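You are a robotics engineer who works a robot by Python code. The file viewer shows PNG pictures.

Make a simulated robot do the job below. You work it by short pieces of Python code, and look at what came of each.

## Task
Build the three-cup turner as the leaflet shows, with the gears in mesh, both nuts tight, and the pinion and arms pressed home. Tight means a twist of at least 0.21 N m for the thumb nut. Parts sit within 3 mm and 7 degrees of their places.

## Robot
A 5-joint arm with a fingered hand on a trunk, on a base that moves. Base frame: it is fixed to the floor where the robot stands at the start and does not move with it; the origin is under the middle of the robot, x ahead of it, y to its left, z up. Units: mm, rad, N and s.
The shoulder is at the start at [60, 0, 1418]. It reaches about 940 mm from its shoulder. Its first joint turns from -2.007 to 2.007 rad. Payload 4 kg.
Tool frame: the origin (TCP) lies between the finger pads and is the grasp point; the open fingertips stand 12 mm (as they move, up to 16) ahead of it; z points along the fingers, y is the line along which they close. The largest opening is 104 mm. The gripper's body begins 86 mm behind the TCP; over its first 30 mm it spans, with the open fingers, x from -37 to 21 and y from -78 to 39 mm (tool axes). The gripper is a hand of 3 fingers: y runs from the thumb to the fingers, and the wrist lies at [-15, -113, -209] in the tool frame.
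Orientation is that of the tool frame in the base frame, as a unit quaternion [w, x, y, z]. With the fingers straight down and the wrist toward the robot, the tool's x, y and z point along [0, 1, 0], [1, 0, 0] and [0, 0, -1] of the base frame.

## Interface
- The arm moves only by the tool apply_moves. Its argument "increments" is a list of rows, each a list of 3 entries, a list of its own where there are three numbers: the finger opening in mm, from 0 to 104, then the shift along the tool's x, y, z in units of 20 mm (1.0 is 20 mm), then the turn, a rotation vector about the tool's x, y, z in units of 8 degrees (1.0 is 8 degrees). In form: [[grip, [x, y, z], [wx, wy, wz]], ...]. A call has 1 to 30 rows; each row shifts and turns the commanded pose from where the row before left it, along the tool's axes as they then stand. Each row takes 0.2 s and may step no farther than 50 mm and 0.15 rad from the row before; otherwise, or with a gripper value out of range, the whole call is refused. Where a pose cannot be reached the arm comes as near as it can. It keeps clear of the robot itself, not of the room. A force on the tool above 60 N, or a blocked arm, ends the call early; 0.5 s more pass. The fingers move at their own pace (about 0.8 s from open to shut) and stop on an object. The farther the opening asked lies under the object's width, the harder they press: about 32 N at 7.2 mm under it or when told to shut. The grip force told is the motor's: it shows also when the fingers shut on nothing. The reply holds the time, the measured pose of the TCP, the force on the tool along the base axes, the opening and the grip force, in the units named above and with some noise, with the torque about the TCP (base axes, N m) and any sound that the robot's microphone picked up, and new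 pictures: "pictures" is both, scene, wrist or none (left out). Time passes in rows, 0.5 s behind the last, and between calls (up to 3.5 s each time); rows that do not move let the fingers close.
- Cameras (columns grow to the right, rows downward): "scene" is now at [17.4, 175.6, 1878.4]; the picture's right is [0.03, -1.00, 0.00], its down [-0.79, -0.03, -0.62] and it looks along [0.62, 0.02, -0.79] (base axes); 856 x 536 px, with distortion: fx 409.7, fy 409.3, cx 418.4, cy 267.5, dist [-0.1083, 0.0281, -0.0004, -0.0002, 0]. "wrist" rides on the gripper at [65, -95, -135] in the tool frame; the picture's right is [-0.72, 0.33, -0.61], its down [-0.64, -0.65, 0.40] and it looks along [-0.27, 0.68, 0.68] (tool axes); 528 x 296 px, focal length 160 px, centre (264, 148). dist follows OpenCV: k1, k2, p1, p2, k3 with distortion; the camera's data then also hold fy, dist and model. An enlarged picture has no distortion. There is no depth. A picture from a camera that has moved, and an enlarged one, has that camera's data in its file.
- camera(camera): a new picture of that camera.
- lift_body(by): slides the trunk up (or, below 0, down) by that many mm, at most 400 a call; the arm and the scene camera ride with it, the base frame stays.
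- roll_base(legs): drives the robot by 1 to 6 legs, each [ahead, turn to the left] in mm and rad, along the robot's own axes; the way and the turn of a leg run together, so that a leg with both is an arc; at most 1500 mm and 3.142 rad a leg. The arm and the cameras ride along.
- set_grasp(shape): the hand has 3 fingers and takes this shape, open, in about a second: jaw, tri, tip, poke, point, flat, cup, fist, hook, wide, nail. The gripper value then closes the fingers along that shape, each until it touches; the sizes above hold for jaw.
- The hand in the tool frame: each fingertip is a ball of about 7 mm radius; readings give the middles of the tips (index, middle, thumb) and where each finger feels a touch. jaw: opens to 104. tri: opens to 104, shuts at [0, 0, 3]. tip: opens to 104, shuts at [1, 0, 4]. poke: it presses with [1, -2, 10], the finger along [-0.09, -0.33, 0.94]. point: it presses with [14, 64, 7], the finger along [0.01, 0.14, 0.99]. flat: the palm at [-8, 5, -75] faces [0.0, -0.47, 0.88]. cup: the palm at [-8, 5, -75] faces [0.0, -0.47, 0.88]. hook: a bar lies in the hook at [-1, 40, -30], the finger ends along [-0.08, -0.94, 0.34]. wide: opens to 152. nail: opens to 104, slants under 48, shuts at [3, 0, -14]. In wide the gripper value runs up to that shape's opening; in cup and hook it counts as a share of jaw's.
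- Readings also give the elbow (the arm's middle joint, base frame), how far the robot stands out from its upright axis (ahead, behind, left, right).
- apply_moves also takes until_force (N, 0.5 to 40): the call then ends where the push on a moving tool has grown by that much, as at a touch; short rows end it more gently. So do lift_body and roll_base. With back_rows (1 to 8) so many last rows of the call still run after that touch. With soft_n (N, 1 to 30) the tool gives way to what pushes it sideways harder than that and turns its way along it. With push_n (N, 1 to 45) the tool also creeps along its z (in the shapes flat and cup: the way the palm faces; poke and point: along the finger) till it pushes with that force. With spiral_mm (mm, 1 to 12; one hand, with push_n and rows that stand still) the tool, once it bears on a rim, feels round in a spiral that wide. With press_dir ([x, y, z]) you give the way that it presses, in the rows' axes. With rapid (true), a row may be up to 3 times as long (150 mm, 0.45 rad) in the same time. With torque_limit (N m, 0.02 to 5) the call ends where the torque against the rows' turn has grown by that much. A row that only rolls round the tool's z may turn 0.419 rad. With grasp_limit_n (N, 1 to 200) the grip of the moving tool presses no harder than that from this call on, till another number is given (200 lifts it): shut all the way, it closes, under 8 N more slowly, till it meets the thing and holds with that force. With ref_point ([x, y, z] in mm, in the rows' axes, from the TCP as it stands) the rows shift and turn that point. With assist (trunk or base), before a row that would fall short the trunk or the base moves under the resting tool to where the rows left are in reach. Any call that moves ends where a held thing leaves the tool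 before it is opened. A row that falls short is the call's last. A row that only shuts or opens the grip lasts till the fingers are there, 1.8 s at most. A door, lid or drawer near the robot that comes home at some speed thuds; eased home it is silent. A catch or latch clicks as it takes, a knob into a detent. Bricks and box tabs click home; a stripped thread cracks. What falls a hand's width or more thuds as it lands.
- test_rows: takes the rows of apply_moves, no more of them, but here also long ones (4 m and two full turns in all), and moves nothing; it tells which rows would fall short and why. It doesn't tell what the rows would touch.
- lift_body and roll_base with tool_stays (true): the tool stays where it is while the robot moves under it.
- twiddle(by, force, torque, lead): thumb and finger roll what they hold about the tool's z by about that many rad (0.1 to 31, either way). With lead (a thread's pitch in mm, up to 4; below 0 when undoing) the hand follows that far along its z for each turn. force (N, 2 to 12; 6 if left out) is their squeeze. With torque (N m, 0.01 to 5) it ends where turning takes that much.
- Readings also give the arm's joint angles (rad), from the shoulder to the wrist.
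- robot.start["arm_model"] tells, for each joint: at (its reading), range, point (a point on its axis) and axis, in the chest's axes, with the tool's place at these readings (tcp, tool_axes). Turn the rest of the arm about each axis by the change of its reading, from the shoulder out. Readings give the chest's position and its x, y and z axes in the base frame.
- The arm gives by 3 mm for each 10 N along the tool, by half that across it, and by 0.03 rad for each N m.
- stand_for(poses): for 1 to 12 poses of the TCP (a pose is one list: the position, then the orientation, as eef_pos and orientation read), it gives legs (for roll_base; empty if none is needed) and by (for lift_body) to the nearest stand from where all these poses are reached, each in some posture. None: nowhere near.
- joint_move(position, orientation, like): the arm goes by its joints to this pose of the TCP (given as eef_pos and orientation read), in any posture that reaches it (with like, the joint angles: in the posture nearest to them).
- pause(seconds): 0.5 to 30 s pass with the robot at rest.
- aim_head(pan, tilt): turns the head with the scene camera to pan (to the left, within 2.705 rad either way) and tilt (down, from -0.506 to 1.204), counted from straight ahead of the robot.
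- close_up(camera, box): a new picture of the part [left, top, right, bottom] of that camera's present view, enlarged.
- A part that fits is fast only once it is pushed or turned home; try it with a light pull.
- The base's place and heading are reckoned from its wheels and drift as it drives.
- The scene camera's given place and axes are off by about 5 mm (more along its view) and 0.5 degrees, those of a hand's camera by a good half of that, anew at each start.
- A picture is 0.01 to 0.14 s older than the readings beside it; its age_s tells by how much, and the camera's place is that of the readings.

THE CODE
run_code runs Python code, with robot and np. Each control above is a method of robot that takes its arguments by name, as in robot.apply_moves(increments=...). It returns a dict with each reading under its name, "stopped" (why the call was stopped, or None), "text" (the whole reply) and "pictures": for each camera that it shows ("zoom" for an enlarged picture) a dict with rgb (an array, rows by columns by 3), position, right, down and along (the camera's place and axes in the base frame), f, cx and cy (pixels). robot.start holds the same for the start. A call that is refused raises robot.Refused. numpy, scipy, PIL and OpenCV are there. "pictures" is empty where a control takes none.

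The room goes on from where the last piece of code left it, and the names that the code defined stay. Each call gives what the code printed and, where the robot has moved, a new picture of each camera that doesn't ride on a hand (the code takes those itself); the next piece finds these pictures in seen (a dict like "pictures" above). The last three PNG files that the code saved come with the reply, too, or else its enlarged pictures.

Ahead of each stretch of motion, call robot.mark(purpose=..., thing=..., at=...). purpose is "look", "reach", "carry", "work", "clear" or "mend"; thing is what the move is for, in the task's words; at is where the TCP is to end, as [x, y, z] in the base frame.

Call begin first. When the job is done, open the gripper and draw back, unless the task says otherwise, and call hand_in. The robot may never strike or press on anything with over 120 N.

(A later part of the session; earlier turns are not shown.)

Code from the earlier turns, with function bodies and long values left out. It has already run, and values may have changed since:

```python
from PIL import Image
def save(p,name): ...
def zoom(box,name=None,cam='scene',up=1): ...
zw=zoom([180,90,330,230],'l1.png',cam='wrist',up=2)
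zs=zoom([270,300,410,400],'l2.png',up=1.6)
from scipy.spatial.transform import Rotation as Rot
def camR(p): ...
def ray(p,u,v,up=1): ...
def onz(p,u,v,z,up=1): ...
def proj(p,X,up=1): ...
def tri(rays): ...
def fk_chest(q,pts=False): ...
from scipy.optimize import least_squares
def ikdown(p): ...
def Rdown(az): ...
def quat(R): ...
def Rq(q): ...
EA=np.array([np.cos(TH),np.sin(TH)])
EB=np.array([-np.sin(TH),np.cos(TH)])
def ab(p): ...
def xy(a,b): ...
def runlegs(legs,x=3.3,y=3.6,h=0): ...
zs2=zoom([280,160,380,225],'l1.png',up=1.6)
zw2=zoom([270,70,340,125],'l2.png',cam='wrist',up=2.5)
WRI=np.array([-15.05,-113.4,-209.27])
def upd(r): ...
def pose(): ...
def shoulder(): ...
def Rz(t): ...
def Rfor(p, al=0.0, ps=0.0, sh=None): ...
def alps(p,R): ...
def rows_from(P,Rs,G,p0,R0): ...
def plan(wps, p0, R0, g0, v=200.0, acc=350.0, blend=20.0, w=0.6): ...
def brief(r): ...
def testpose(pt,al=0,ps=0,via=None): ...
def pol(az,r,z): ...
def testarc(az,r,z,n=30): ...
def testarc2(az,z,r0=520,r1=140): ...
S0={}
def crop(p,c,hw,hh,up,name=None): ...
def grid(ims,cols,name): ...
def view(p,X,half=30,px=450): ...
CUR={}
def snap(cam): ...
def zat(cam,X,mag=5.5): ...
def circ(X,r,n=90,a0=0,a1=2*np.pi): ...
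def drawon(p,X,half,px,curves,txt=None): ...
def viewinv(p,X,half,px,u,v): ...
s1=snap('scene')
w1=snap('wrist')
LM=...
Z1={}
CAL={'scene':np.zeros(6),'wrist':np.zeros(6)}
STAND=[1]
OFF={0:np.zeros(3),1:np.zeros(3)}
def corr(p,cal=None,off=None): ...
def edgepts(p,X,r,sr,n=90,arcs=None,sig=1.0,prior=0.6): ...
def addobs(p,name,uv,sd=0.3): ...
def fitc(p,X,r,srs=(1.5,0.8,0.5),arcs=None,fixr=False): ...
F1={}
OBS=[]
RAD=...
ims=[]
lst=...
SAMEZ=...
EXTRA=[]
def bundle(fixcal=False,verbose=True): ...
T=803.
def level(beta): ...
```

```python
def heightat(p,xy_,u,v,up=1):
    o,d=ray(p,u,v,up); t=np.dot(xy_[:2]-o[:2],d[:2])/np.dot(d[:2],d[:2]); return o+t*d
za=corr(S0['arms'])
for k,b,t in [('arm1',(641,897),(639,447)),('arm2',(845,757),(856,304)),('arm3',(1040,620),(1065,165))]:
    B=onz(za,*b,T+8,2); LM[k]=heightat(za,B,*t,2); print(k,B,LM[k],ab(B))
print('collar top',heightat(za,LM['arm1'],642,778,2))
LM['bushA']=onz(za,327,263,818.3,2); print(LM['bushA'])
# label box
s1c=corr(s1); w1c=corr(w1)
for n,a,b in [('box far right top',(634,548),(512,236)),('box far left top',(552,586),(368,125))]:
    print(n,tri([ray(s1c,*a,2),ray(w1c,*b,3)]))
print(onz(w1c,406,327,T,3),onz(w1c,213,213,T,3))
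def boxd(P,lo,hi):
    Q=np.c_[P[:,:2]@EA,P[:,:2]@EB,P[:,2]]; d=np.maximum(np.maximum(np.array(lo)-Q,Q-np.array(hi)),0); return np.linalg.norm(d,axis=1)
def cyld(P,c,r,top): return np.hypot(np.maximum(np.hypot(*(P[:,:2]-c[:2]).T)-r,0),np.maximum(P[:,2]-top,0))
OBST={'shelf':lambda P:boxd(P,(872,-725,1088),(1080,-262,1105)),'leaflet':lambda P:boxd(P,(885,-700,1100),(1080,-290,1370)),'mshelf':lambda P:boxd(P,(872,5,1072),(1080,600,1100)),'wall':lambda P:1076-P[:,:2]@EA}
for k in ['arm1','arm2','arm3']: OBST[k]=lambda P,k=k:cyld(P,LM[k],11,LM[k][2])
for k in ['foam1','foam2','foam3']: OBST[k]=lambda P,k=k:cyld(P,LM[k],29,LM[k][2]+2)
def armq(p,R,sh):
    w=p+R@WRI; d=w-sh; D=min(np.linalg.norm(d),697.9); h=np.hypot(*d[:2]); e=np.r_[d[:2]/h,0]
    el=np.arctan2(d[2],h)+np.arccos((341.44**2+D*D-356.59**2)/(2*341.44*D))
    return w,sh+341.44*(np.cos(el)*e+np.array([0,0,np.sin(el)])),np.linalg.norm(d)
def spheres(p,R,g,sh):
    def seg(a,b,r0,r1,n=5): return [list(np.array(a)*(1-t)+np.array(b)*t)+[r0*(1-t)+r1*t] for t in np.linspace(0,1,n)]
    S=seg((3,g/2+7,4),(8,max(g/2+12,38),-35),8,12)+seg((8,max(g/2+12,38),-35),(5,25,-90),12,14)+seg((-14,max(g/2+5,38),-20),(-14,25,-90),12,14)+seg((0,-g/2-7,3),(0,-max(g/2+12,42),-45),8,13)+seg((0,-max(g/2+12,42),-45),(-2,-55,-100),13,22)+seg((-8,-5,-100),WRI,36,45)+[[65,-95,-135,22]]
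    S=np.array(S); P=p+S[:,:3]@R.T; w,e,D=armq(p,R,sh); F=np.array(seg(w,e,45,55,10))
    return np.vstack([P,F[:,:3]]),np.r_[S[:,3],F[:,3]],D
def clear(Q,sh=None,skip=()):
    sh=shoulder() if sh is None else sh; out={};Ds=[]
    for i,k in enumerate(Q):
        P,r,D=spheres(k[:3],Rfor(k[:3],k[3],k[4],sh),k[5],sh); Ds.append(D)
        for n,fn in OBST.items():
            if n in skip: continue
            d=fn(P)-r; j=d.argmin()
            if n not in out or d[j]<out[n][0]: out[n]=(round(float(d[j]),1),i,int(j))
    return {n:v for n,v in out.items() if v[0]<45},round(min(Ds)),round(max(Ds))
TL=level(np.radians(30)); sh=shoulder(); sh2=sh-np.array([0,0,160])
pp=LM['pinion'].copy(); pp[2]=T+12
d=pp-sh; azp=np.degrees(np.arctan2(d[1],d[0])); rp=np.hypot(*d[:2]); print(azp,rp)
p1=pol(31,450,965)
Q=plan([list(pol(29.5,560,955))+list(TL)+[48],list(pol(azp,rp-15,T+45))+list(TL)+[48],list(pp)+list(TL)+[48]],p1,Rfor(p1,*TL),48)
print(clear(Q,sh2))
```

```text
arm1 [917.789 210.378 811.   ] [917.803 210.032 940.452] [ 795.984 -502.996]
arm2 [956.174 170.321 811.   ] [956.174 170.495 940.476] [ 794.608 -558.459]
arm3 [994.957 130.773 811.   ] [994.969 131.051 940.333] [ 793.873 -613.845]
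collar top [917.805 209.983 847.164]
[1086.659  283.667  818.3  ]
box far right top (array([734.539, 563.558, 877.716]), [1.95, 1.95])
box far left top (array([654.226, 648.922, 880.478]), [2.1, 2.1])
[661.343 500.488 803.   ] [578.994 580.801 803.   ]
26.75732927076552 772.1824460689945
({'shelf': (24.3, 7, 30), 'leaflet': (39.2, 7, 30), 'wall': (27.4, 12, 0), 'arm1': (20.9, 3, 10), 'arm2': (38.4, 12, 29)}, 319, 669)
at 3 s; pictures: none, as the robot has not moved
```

```python
CMD={}
def resync():
    p,R=pose(); CMD['p']=p; CMD['R']=R
def send(Q,check=True,hold=0,**kw):
    Q=np.array(Q,float); Q=np.vstack([Q]+[Q[-1:]]*hold); r=None
    for i in range(0,len(Q),30):
        K=Q[i:i+30]; Rs=[Rfor(k[:3],k[3],k[4]) for k in K]; rows=rows_from(K[:,:3],Rs,K[:,5],CMD['p'],CMD['R'])
        if check:
            t=robot.test_rows(increments=rows)['text'].split('\n')[0]
            if not t.startswith('every'): print('TEST:',t); raise RuntimeError('not in reach')
        r=upd(robot.apply_moves(increments=rows,**kw)); CMD['p']=K[-1,:3].copy(); CMD['R']=Rs[-1]; CMD['g']=K[-1,5]
        p,R=pose(); brief(r); print('   err',(p-CMD['p']).round(2),(Rot.from_matrix(R@CMD['R'].T).as_rotvec()*1000).round(1))
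        if r['stopped']: resync(); break
    return r
robot.mark(purpose='reach',thing='pinion',at=[float(x) for x in pp])
r=upd(robot.set_grasp(shape='tip')); brief(r); resync()
Q=plan([list(p1)+list(TL)+[48]],CMD['p'],CMD['R'],104); print(Q.round(2)); print(clear(Q))
r=send(Q)
w2=snap('wrist'); w2['stand']=1; Image.fromarray(w2['rgb']).resize((1584,888),Image.LANCZOS).save('w.png')
```

```text
{'clock': 4.1, 'eef_pos': [625.8, 182.7, 955.4], 'contact_force': [-0.6, 0.1, -0.1], 'ft_torque': [-0.02, -0.01, 0.04], 'opening': 98.0, 'gripper_force': 0.0, 'fingertips': [[0.2, 58.0, 1.7], [-8.8, -2.4, -41.8], [0.3, -59.1, 1.6]], 'joint angles': [-0.637, 1.684, 0.0, 2.328, 0.0, -2.011, 0.054], 'chest position': [347.8, -1.3, 1418.4], 'stopped': None}
[[628.86 183.57 955.58   0.49   0.07 102.98]
 [638.08 186.2  956.1    0.47   0.11  99.9 ]
 [653.54 190.61 956.99   0.44   0.17  94.73]
 [671.67 195.78 958.03   0.4    0.25  88.68]
 [689.96 201.   959.07   0.37   0.33  82.57]
 [708.39 206.26 960.13   0.33   0.41  76.41]
 [726.93 211.54 961.19   0.29   0.48  70.22]
 [745.55 216.86 962.26   0.26   0.56  63.99]
 [764.25 222.19 963.33   0.22   0.64  57.75]
 [780.43 226.81 964.26   0.19   0.71  52.34]
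 [790.17 229.59 964.81   0.17   0.75  49.09]
 [793.43 230.51 965.     0.16   0.76  48.  ]]
({}, 344, 402)
{'clock': 7.7, 'eef_pos': [794.1, 229.9, 963.3], 'contact_force': [-0.2, -0.7, -0.6], 'ft_torque': [-0.03, 0.03, -0.05], 'opening': 41.6, 'gripper_force': 0.1, 'fingertips': [[0.2, 25.0, 3.8], [-8.9, -4.2, -49.7], [0.3, -29.1, 2.7]], 'joint angles': [-0.461, 1.241, 0.0, 2.128, 0.0, -1.03, 0.759], 'chest position': [347.8, -1.2, 1418.4], 'stopped': None}
  > joints allow a turn about the tool's z of: [0.0, 0.0]
   err [ 0.67 -0.61 -1.7 ] [-6.4  2.1  2. ]
at 8 s; pictures: scene, w.png
```

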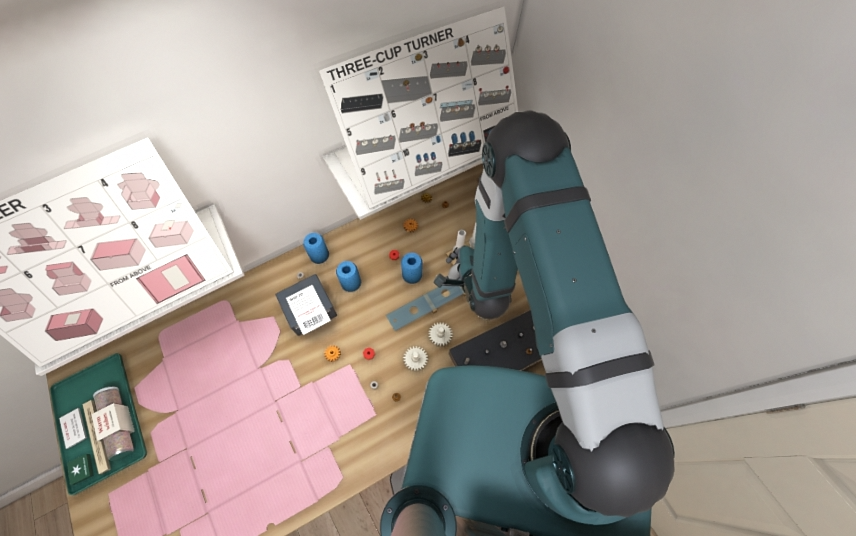

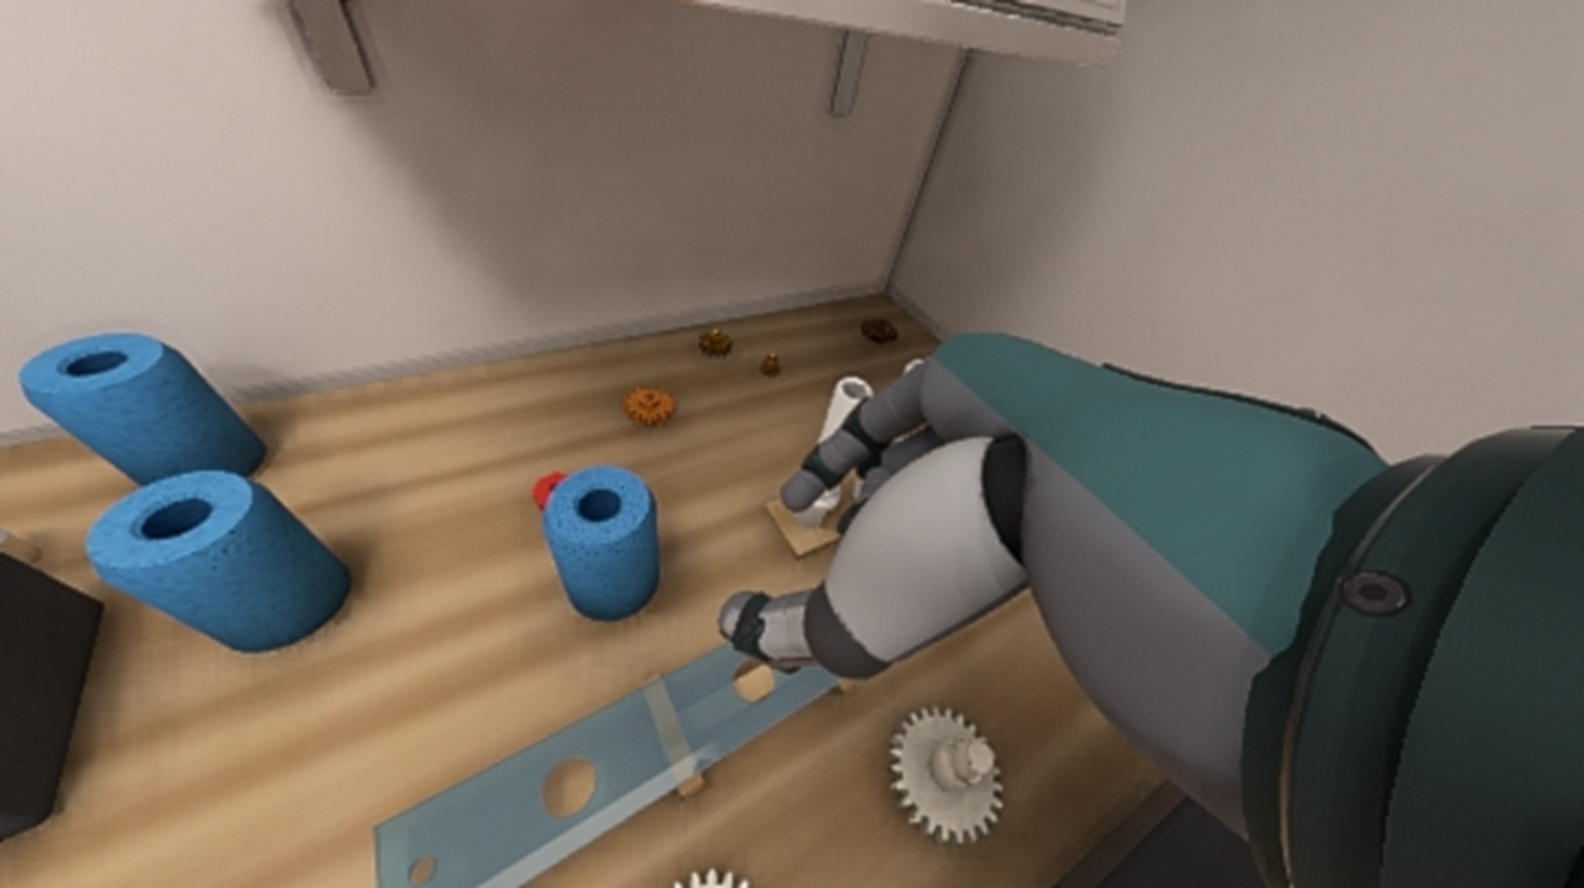

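```python
_snap=snap
def snap(cam):
    p=_snap(cam); p['stand']=STAND[0]; return p
def zc(cam,X,mag=5.5):
    # enlarged picture round X, aimed through the calibrated camera
    p=corr(CUR[cam]); u,v=proj(p,X); H,W=p['rgb'].shape[:2]; hw,hh=W/2/mag,H/2/mag
    if not(0<=u<W and 0<=v<H) or np.dot(np.array(X)-p['position'],p['along'])<=0: return None
    u=min(max(u,hw),W-hw); v=min(max(v,hh),H-hh)
    z=zoom([round(u-hw),round(v-hh),round(u+hw),round(v+hh)],cam=cam); z['cam']=cam; z['stand']=STAND[0]; return z
PEND={}
def meas(cam,names,srs=(2.0,1.0,0.6),half=16,name='g.png',cols=6,px=250,ims=None):
    ims=[] if ims is None else ims
    for k in names:
        z=zc(cam,LM[k])
        if z is None: print(k,'out of view'); continue
        q=corr(z); X,r,e=fitc(q,LM[k],RAD[k],srs=srs[:1],fixr=True); X,r,e=fitc(q,X,RAD[k],srs=srs[1:]); PEND[cam,k]=(z,proj(q,X),X)
        print(cam[0],k,'d',(X-LM[k]).round(2)[:2],'r %.2f e %.2f'%(r,e))
        ims.append(drawon(q,LM[k],half,px,[(circ(X,r,30),(0,255,0)),(X,(0,255,0)),(LM[k],(255,0,255))],'%s %s'%(cam[0],k)))
    grid(ims,cols,name); return ims
def accept(cam,names,sd=0.25):
    for k in names: z,uv,X=PEND[cam,k]; addobs(z,k,uv,sd)
RAD.update(arm1=8.3,arm2=8.3,arm3=8.3,hole1=11.8)
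snap('wrist'); snap('scene')
LM['big1']=onz(corr(CUR['wrist']),978,758,851.5,3)
ims=meas('wrist',['foam1','foam2','foam3','idlerA','pinion','bushA','arm1','big1','hole1'])
meas('scene',['big3','arm1','bushA'],ims=ims)
zh=zoom([425,215,545,330],'l1.png',up=1.6)
zp=zoom([445,305,550,372],'l2.png',up=1.6)
for z in (zh,zp): z['cam']='scene'; z['stand']=1
```

```text
w foam1 d [-1.28  0.72] r 10.87 e 0.04
w foam2 d [-1.05  1.  ] r 10.90 e 0.05
w foam3 d [-0.78  1.05] r 10.93 e 0.04
w idlerA d [-0.66  0.95] r 9.03 e 0.01
w pinion d [-0.24  1.13] r 7.90 e 0.05
w bushA d [-0.81  0.83] r 4.11 e 0.11
w arm1 d [2.4  0.21] r 9.27 e 0.08
w big1 d [ 1.01 -1.17] r 7.23 e 0.08
w hole1 d [-1.73  0.54] r 11.48 e 0.15
s big3 d [-0.24 -0.07] r 6.93 e 0.11
s arm1 d [-0.6   0.04] r 7.84 e 0.05
s bushA d [-0.26 -0.03] r 4.20 e 0.09
at 8 s; pictures: g.png, l1.png, l2.png
```

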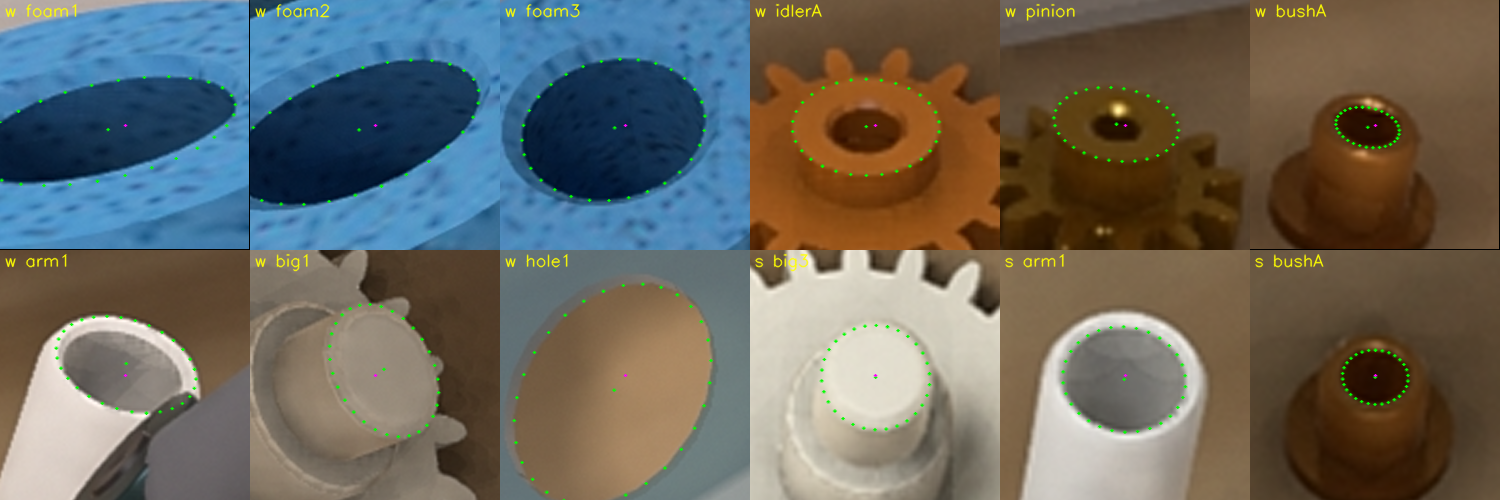

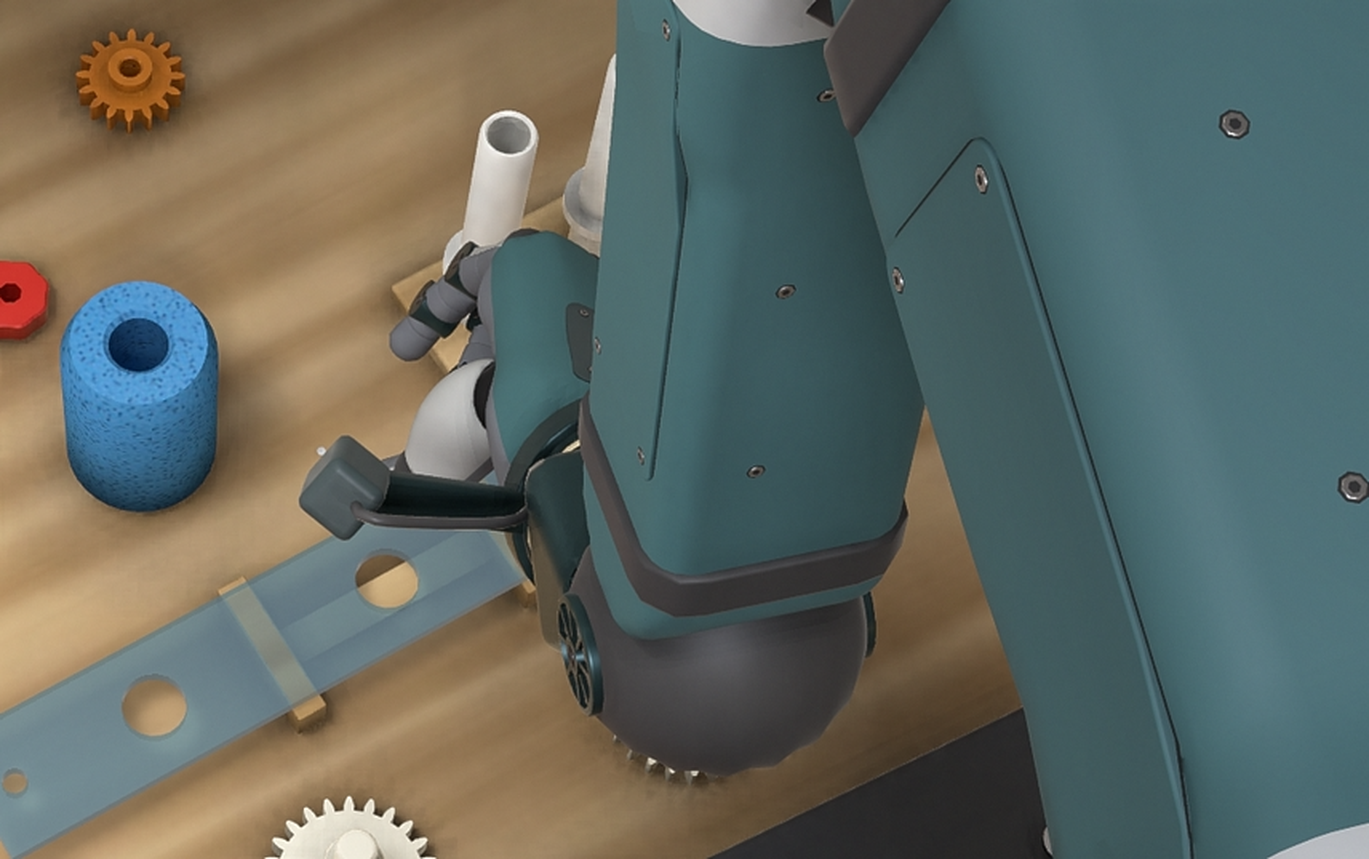

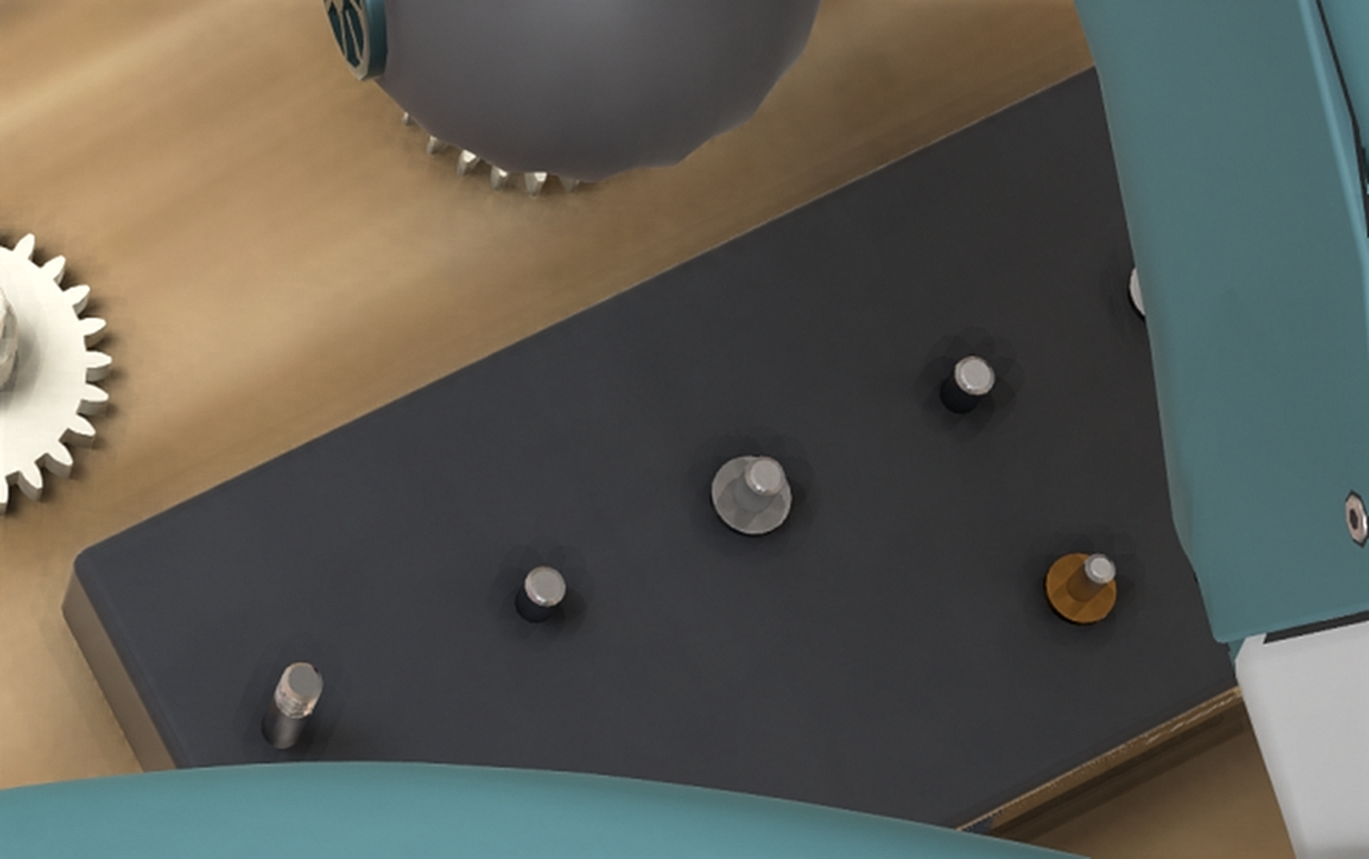

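```python
accept('wrist',['foam2','foam3','idlerA','pinion','big1']); accept('wrist',['foam1','bushA'],0.4); accept('scene',['big3','arm1','bushA'])
print('wrist ball dia',290/1.6/zh['f']*np.dot(pose()[0]+pose()[1]@WRI-zh['position'],zh['along']))
for k,uv in {'P0':(302,681),'P1':(546,584),'P2':(765,475),'P3':(975,375),'PM':(1100,568)}.items(): LM[k]=onz(corr(zp),*uv,885 if k=='P0' else 860,1.6)
Image.fromarray(S0['pins']['rgb']).resize((1712,1074),Image.LANCZOS).save('l1.png')
Image.fromarray(S0['stud']['rgb']).resize((1712,1074),Image.LANCZOS).save('l2.png')
```

```text
wrist ball dia 75.06781475857504
at 8 s; pictures: l1.png, l2.png
```

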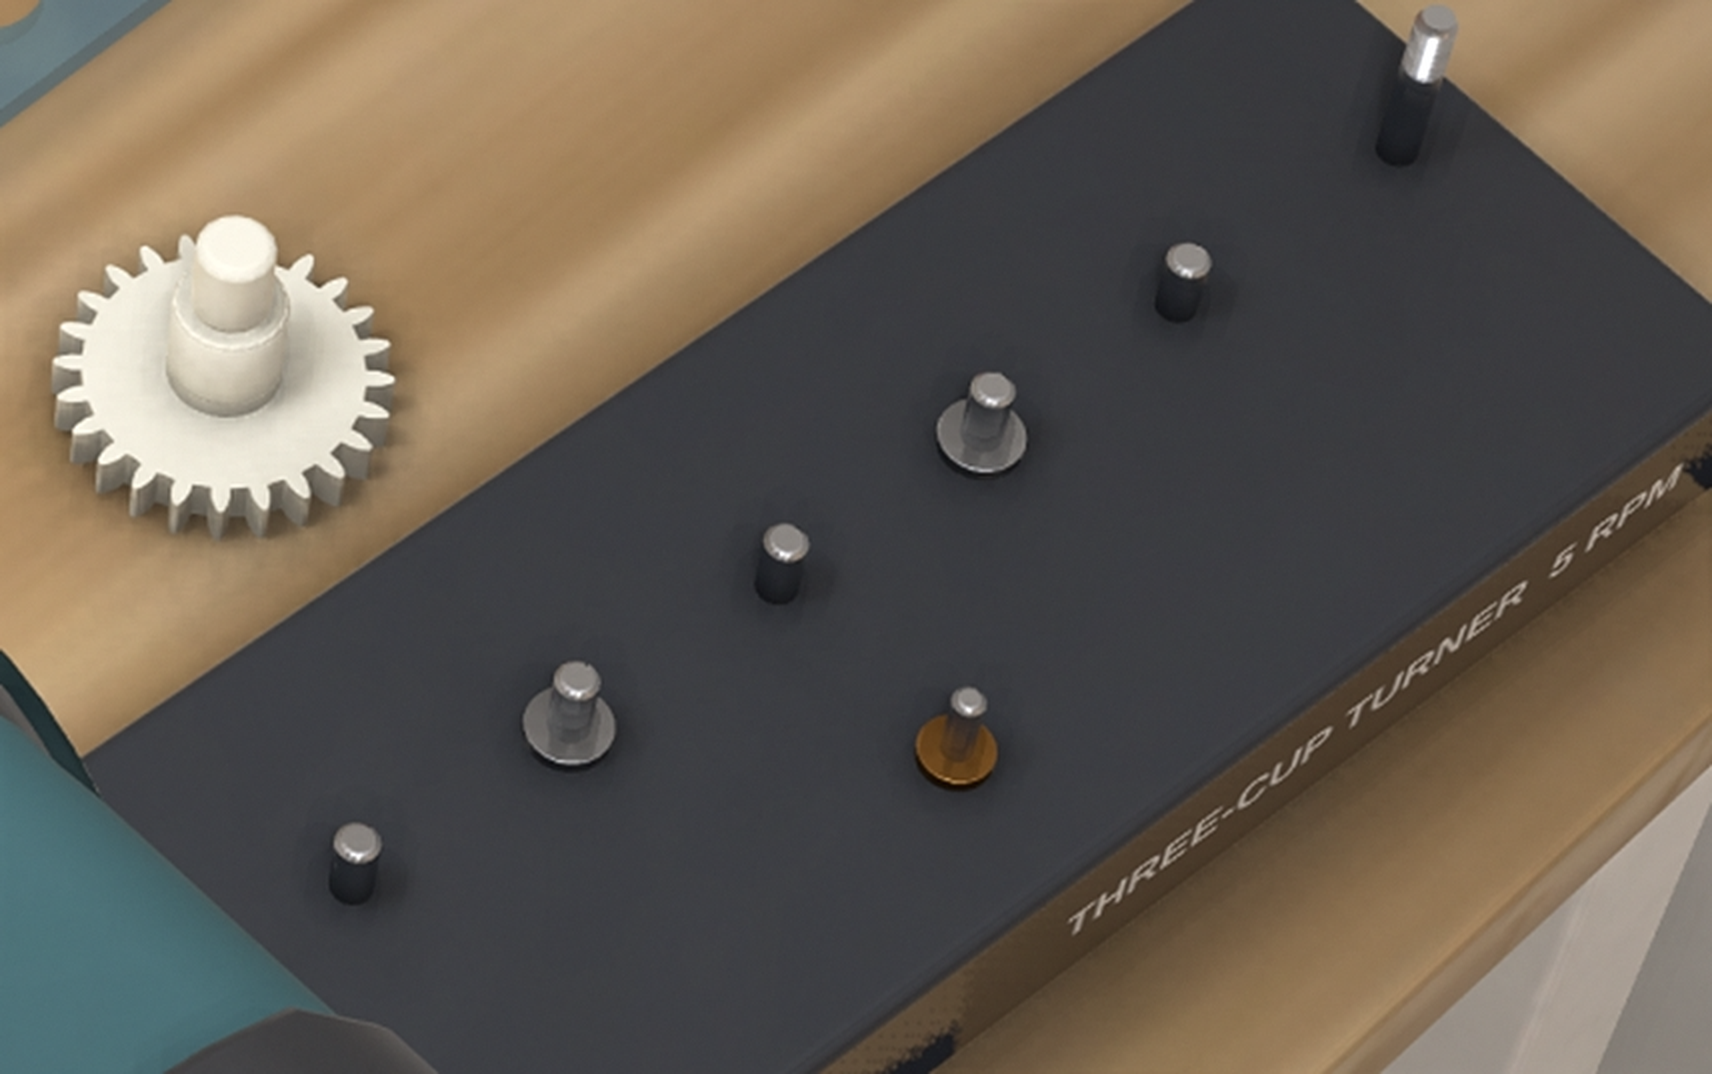

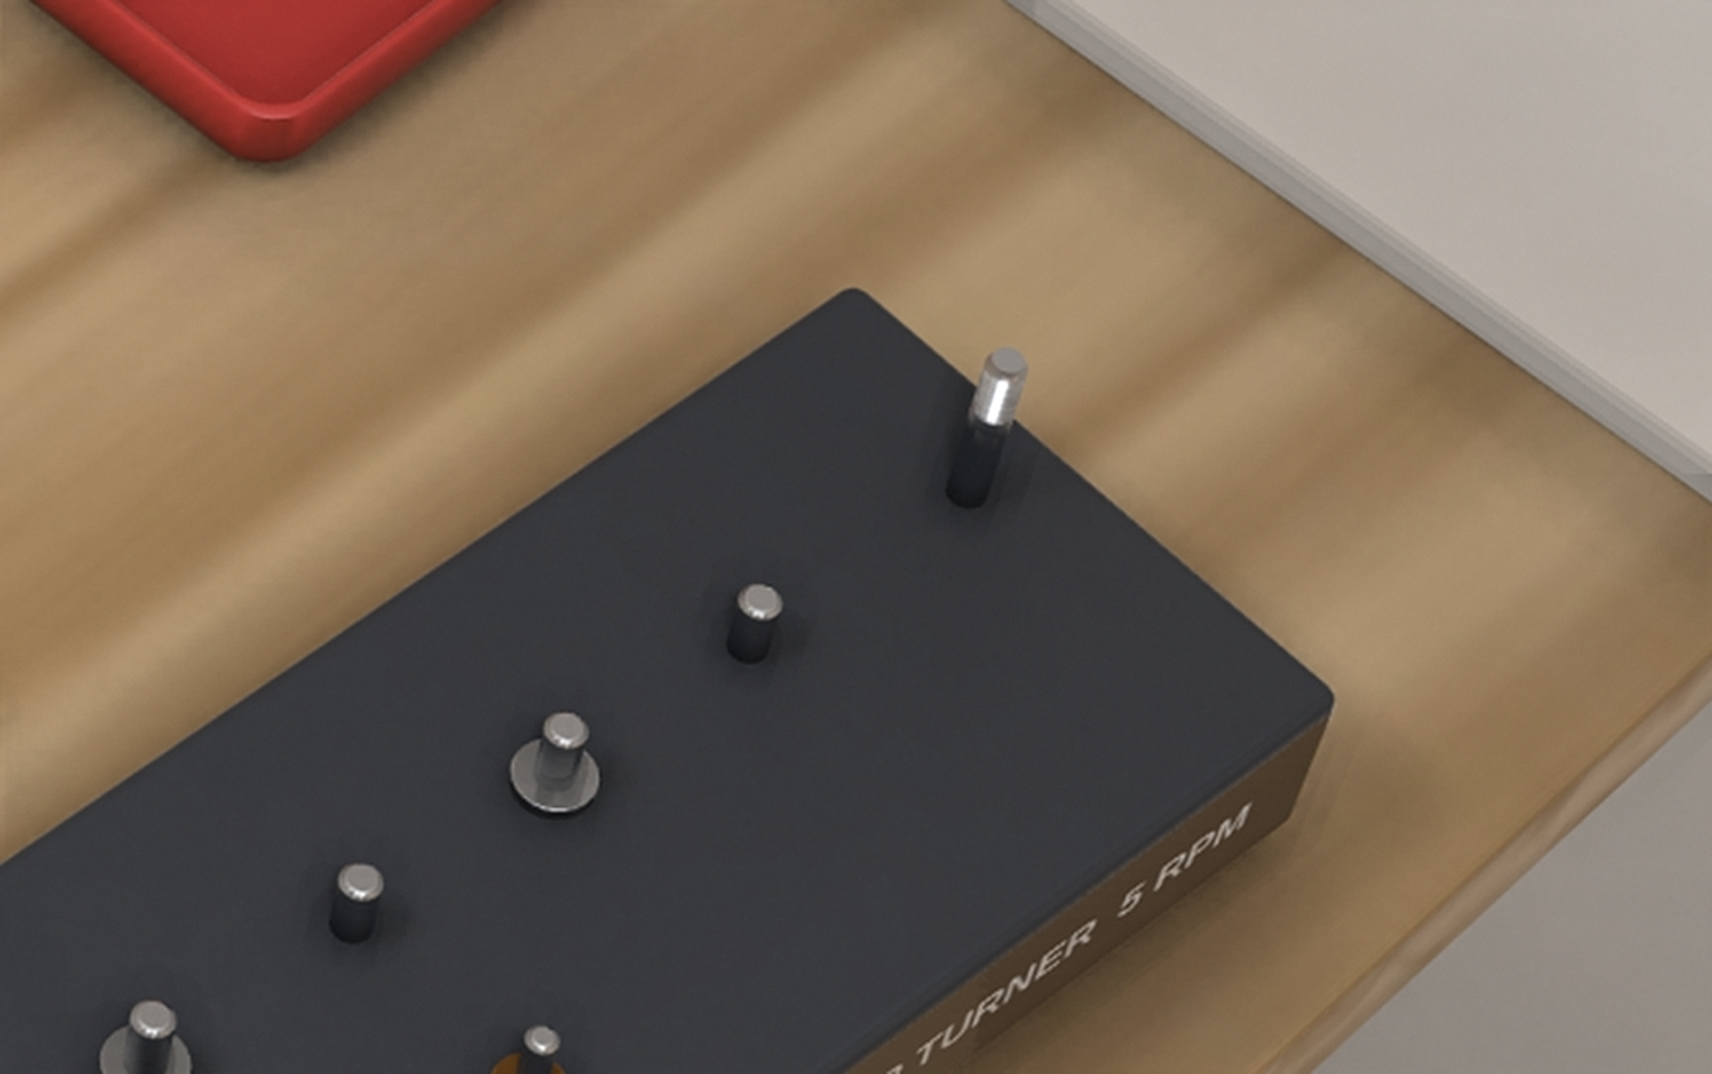

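```python
RAD.update(P0=3.9,P1=4,P2=4,P3=4,P4=4,P5=4,P6=3.9,PM=3,C2=8,C4=8,CM=7)
ims=[]
for z,up,d in [(S0['pins'],2,{'P1':(357,843),'P2':(576,682),'P3':(786,543),'P4':(993,391),'P5':(1188,261),'PM':(968,702),'P6':(1437,23),'C2':(569,725),'C4':(982,436),'CM':(957,749),'big1':(236,250)}),(zp,1.6,{'P0':(302,682),'P1':(545,586),'P2':(765,476),'P3':(975,376),'PM':(1100,569),'C2':(751,495),'CM':(1081,588)})]:
    q=corr(z)
    for k,uv in d.items():
        zz={'P0':880,'P6':880,'C2':843,'C4':843,'CM':843,'big1':851.5}.get(k,857); X=onz(q,*uv,zz,up)
        X,r,e=fitc(q,X,RAD[k],srs=(0.6,0.4))
        if k!='big1': LM[k]=X
        addobs(z,k,proj(q,X),0.25); ims.append(drawon(q,X,10,250,[(circ(X,r,24),(0,255,0)),(X,(0,255,0))],'%s %.2f'%(k,r)))
grid(ims,6,'g.png')
SAMEZ+= [['P1','P3','P5'],['P2','P4'],['P0','P6'],['C2','C4'],['arm1','arm2','arm3']]
EXTRA[:]=[lambda L:np.r_[(L['P2']-L['C2'])[:2],(L['P4']-L['C4'])[:2],(L['PM']-L['CM'])[:2]]/0.1]
bundle()
```

```text
scene [ 2.5 -2.4  0.9  5.4  1.8  3.4] [2.7 1.9 2.2 1.5 1.7 1.4]
wrist [ 0.66 -1.52 -2.43  1.14 -2.99 -5.36] [1.98 0.76 1.3  1.13 1.39 1.47]
off {0: array([2.6, 0.4, 2.8]), 1: array([0., 0., 0.])} rms 0.10454769228557577
C2 [675.73  44.55 851.94] [0.96 1.53 2.24] [('s', 0.03), ('s', 0.02)]
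C4 [739.5  -32.38 851.95] [1.18 1.33 2.24] [('s', 0.02)]
CM [672.9  -22.61 852.02] [0.98 1.38 2.32] [('s', 0.03), ('s', 0.04)]
P0 [608.57 127.23 880.34] [ 6.29  2.35 23.97] [('s', 0.0)]
P1 [643.74  83.05 863.21] [0.93 1.64 2.2 ] [('s', 0.05), ('s', 0.05)]
P2 [675.73  44.55 866.1 ] [0.96 1.53 2.19] [('s', 0.04), ('s', 0.02)]
P3 [707.49   6.11 863.21] [1.04 1.43 2.2 ] [('s', 0.05), ('s', 0.05)]
P4 [739.49 -32.38 866.09] [1.18 1.33 2.2 ] [('s', 0.02)]
P5 [771.36 -70.88 863.21] [1.29 1.26 2.2 ] [('s', 0.0)]
P6 [ 814.39 -117.65  880.34] [19.02  7.11 23.97] [('s', 0.0)]
PM [672.9  -22.61 867.02] [0.98 1.38 2.28] [('s', 0.02), ('s', 0.03)]
arm1 [917.86 210.19 940.49] [20.91  2.06 34.09] [('s', 0.0)]
big1 [775.91 101.03 853.3 ] [0.97 1.61 1.7 ] [('w', 0.19), ('s', 0.14)]
big2 [595.92 254.71 853.27] [0.77 2.1  1.71] [('s', 0.04), ('w', 0.06), ('w', 0.43)]
big3 [675.5  206.79 853.28] [0.84 1.96 1.7 ] [('w', 0.04), ('s', 0.04)]
bushA [1085.89  283.62  819.97] [2.09 2.12 1.95] [('w', 0.03), ('s', 0.01)]
bushB [489.9  277.16 819.98] [0.77 2.22 1.95] [('s', 0.09), ('s', 0.06), ('w', 0.38)]
foam1 [822.69 602.79 893.32] [1.35 3.07 1.57] [('s', 0.06), ('w', 0.53), ('s', 0.04), ('w', 0.22)]
foam2 [761.22 484.63 893.31] [1.12 2.71 1.57] [('s', 0.04), ('w', 0.11), ('s', 0.08), ('w', 0.07)]
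foam3 [827.63 323.62 893.3 ] [1.18 2.23 1.58] [('s', 0.11), ('w', 0.27), ('w', 0.14)]
hole1 [719.87 291.04 823.16] [1.14 2.21 2.02] [('s', 0.06), ('w', 0.07)]
idlerA [984.8  368.84 821.41] [1.74 2.39 1.89] [('s', 0.07), ('s', 0.07), ('w', 0.03)]
idlerB [555.56 469.04 821.42] [0.88 2.73 1.89] [('s', 0.06), ('w', 0.14), ('s', 0.08), ('w', 0.49)]
nutA [872.99 388.26 821.35] [1.4  2.45 1.9 ] [('s', 0.0)]
nutB [577.58 374.99 821.35] [0.82 2.45 1.89] [('s', 0.03), ('w', 0.03), ('s', 0.01), ('w', 0.09)]
pinion [1096.6   346.29  822.54] [2.09 2.33 1.83] [('s', 0.06), ('w', 0.1), ('s', 0.06), ('w', 0.12)]
spacerA [742.69 627.9  824.57] [1.34 3.2  1.95] [('s', 0.05), ('s', 0.05)]
spacerB [502.56 338.03 824.56] [0.81 2.38 1.95] [('s', 0.08), ('s', 0.14), ('w', 0.4)]
at 8 s; pictures: g.png
```

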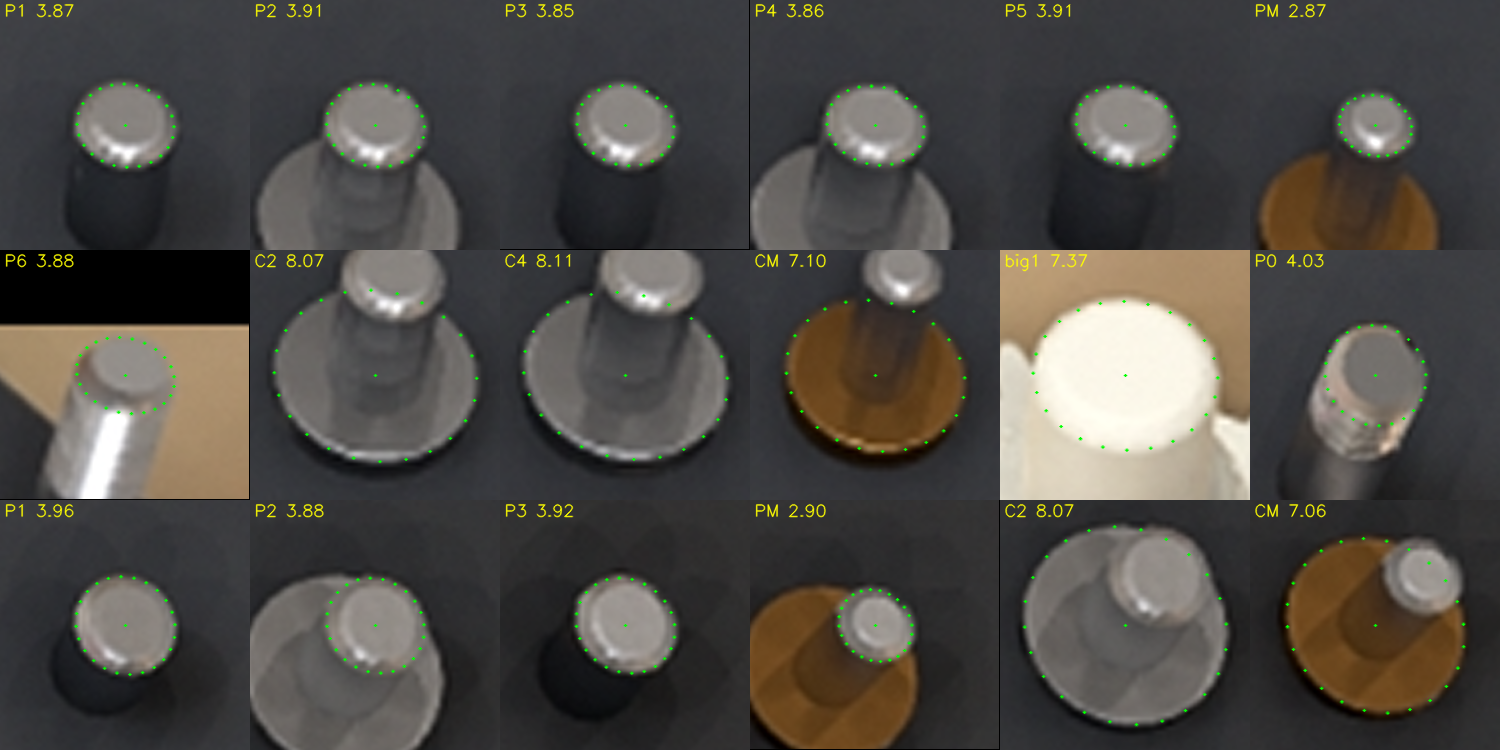

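```python
def pinmodel(L):
    e=(L['P5']-L['P1'])[:2]/200; c=L['P3'][:2]; n=np.array([e[1],-e[0]])
    return np.r_[(np.linalg.norm(e)-1)*200,L['P1'][:2]+100*e-c,L['P2'][:2]+50*e-c,L['P4'][:2]-50*e-c,L['PM'][:2]-45*n-c,L['P0'][:2]+L['P6'][:2]-2*c,np.dot(L['P0'][:2]-c,n)]/0.08
EXTRA.append(pinmodel)
r=upd(robot.lift_body(by=-160,tool_stays=True)); brief(r); p,R=pose(); print(p-CMD['p'],Rot.from_matrix(R@CMD['R'].T).as_rotvec()*1000)
snap('scene'); snap('wrist')
ims=meas('scene',['big2','big3','nutB','idlerB','spacerB','foam1','foam2','foam3','nutA','idlerA','bushB','arm1','P1','P2','P3','PM'])
ims=meas('wrist',['foam3','idlerA'],ims=ims)
```

```text
{'clock': 10.7, 'eef_pos': [794.6, 229.6, 963.7], 'contact_force': [0.3, 0.3, -0.5], 'ft_torque': [0.03, -0.05, 0.01], 'opening': 47.2, 'gripper_force': 0.1, 'fingertips': [[0.1, 31.0, 3.4], [-9.6, -3.4, -46.9], [-0.2, -32.1, 3.2]], 'joint angles': [-0.461, 0.709, 0.0, 2.424, 0.0, -0.796, 0.757], 'chest position': [346.9, -1.7, 1260.2], 'stopped': None}
[ 1.175 -0.913 -1.3  ] [-6.033  1.703  3.309]
s big2 d [-0.04 -0.27] r 6.93 e 0.07
s big3 d [-0.18 -0.27] r 6.98 e 0.08
s nutB d [ 0.06 -0.17] r 4.28 e 0.09
s idlerB d [ 0.02 -0.39] r 8.96 e 0.04
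s spacerB d [-0.06 -0.21] r 9.00 e 0.00
s foam1 d [-0.06 -0.3 ] r 10.98 e 0.05
s foam2 d [-0.15 -0.19] r 10.96 e 0.07
s foam3 d [-0.08 -0.25] r 10.93 e 0.04
s nutA d [-0.23 -0.29] r 4.27 e 0.02
s idlerA d [-0.13 -0.23] r 8.96 e 0.01
s bushB d [ 0.   -0.24] r 4.54 e 0.02
s arm1 d [ 0.35 -0.29] r 7.80 e 0.05
s P1 d [ 0.04 -0.14] r 3.88 e 0.08
s P2 d [ 0.05 -0.24] r 3.70 e 0.11
s P3 d [-0.13 -0.14] r 3.87 e 0.08
s PM d [-0.05 -0.2 ] r 2.90 e 0.09
w foam3 d [-0.31  0.09] r 10.87 e 0.03
w idlerA d [-0.39 -0.09] r 8.99 e 0.02
at 11 s; pictures: scene, g.png
```

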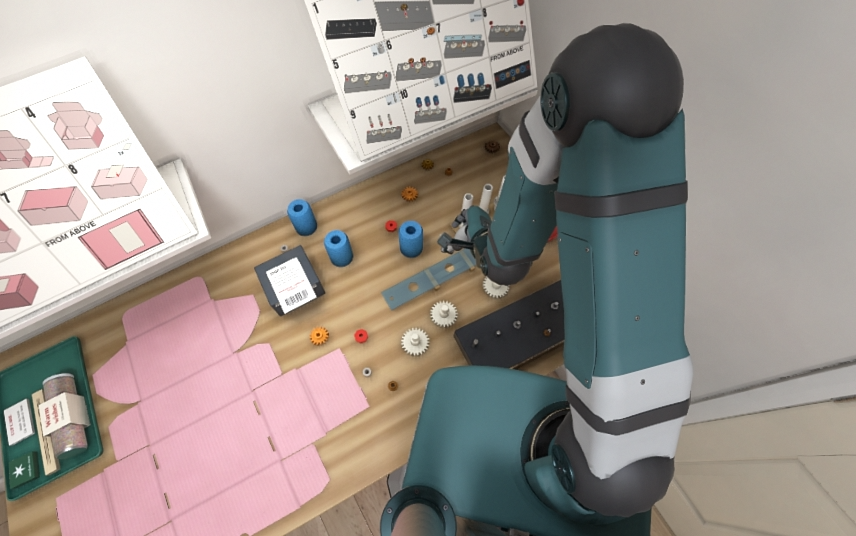

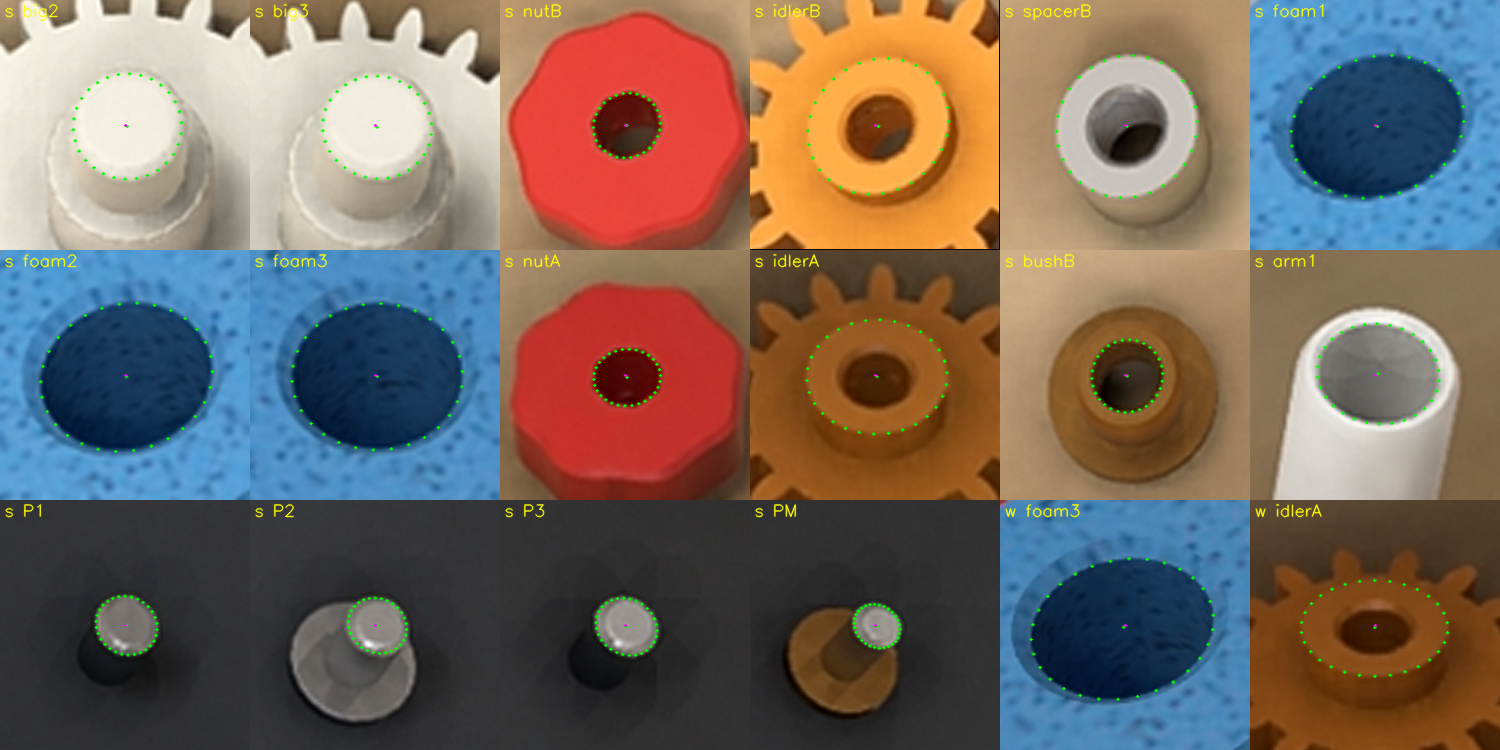

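```python
accept('scene',['big2','big3','nutB','idlerB','spacerB','foam1','foam2','foam3','nutA','idlerA','bushB','arm1','P1','P2','P3','PM']); accept('wrist',['foam3','idlerA'])
bundle(verbose=False); print({k:LM[k].round(2) for k in ['pinion','PM','CM','P0','P6','arm1']})
T=804.5
def spheres(p,R,g,sh):
    def seg(a,b,r0,r1,n=5): return [list(np.array(a)*(1-t)+np.array(b)*t)+[r0*(1-t)+r1*t] for t in np.linspace(0,1,n)]
    k=max(g/2+14,40)
    S=seg((0,g/2+7,4),(8,k,-35),8,11)+seg((8,k,-35),(8,25,-90),11,14)+seg((-10,-4,-45),(-16,32,-62),10,13)+seg((0,-g/2-7,3),(0,-k-2,-42),8,13)+seg((0,-k-2,-42),(-2,-55,-100),13,22)+seg((-8,-5,-105),WRI,34,40)+[[65,-95,-140,18]]
    S=np.array(S); P=p+S[:,:3]@R.T; w,e,D=armq(p,R,sh); F=np.array(seg(w,e,43,55,10))
    return np.vstack([P,F[:,:3]]),np.r_[S[:,3],F[:,3]],D
resync()
pp=LM['pinion'].copy(); pp[2]=T+12
hov=pp+np.array([-14,-7,42])
Q=plan([list(pol(30,560,950))+list(TL)+[48],list(pol(27.8,665,888))+list(TL)+[48],list(hov)+list(TL)+[48]],CMD['p'],CMD['R'],48,v=150)
print(Q[:,:3].round(0).T); print(clear(Q))
```

```text
scene [ 0.8 -3.1  0.5  5.   3.   3. ] [1.4 0.8 1.3 0.7 0.8 1.3]
wrist [ 0.29 -1.88 -2.25  0.81 -2.91 -5.76] [1.23 0.53 0.96 0.95 1.27 1.37]
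off {0: array([2.6, 0.5, 3.1]), 1: array([0., 0., 0.])} rms 0.1016758938215377
{'pinion': array([1096.9 ,  346.7 ,  822.31]), 'PM': array([672.9 , -22.24, 867.4 ]), 'CM': array([672.9 , -22.25, 852.39]), 'P0': array([606.61, 128.17, 888.21]), 'P6': array([ 808.48, -115.19,  888.22]), 'arm1': array([916.  , 210.57, 943.91])}
[[ 800.  817.  841.  866.  891.  915.  939.  962.  986. 1010. 1036. 1061. 1077. 1083.]
 [ 232.  241.  253.  265.  277.  285.  292.  299.  306.  314.  323.  332.  338.  340.]
 [ 963.  961.  957.  954.  949.  936.  922.  908.  894.  883.  874.  866.  860.  858.]]
({'shelf': (18.4, 13, 32), 'leaflet': (35.6, 13, 32), 'wall': (44.3, 13, 0), 'arm1': (26.8, 7, 25), 'arm2': (44.8, 8, 25)}, 322, 639)
at 11 s; pictures: none, as the robot has not moved
```

```python
hov=pp+np.array([-22,-11,34])
Q=plan([list(pol(30,560,950))+list(TL)+[48],list(pol(27.8,665,886))+list(TL)+[48],list(hov)+list(TL)+[48]],CMD['p'],CMD['R'],48,v=150)
print(clear(Q))
r=send(Q)
w=snap('wrist'); snap('scene'); Image.fromarray(w['rgb']).resize((1584,888),Image.LANCZOS).save('w.png')
ims=meas('wrist',['pinion','idlerA','bushA','nutA'])
```

```text
({'shelf': (28.4, 12, 32), 'arm1': (27.2, 7, 25), 'arm2': (43.7, 7, 25)}, 323, 634)
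{'clock': 13.7, 'eef_pos': [1071.5, 337.2, 852.4], 'contact_force': [-0.4, -0.3, -0.2], 'ft_torque': [-0.01, 0.02, 0.03], 'opening': 47.2, 'gripper_force': 0.0, 'fingertips': [[0.1, 31.0, 3.4], [-9.6, -3.4, -46.9], [-0.2, -32.1, 3.2]], 'joint angles': [-0.422, 1.389, 0.0, 1.101, 0.0, -0.154, 0.77], 'chest position': [346.9, -1.7, 1260.3], 'stopped': None}
  > joints allow a turn about the tool's z of: [0.0, 0.0]
   err [-3.4  1.5  1.9] [ 2.5  4.  -3.7]
w pinion d [0.92 1.55] r 8.02 e 0.01
w idlerA d [1.45 1.53] r 8.97 e 0.02
w bushA d [-1.2  -0.98] r 4.62 e 0.17
nutA out of view
at 14 s; pictures: scene, w.png, g.png
```

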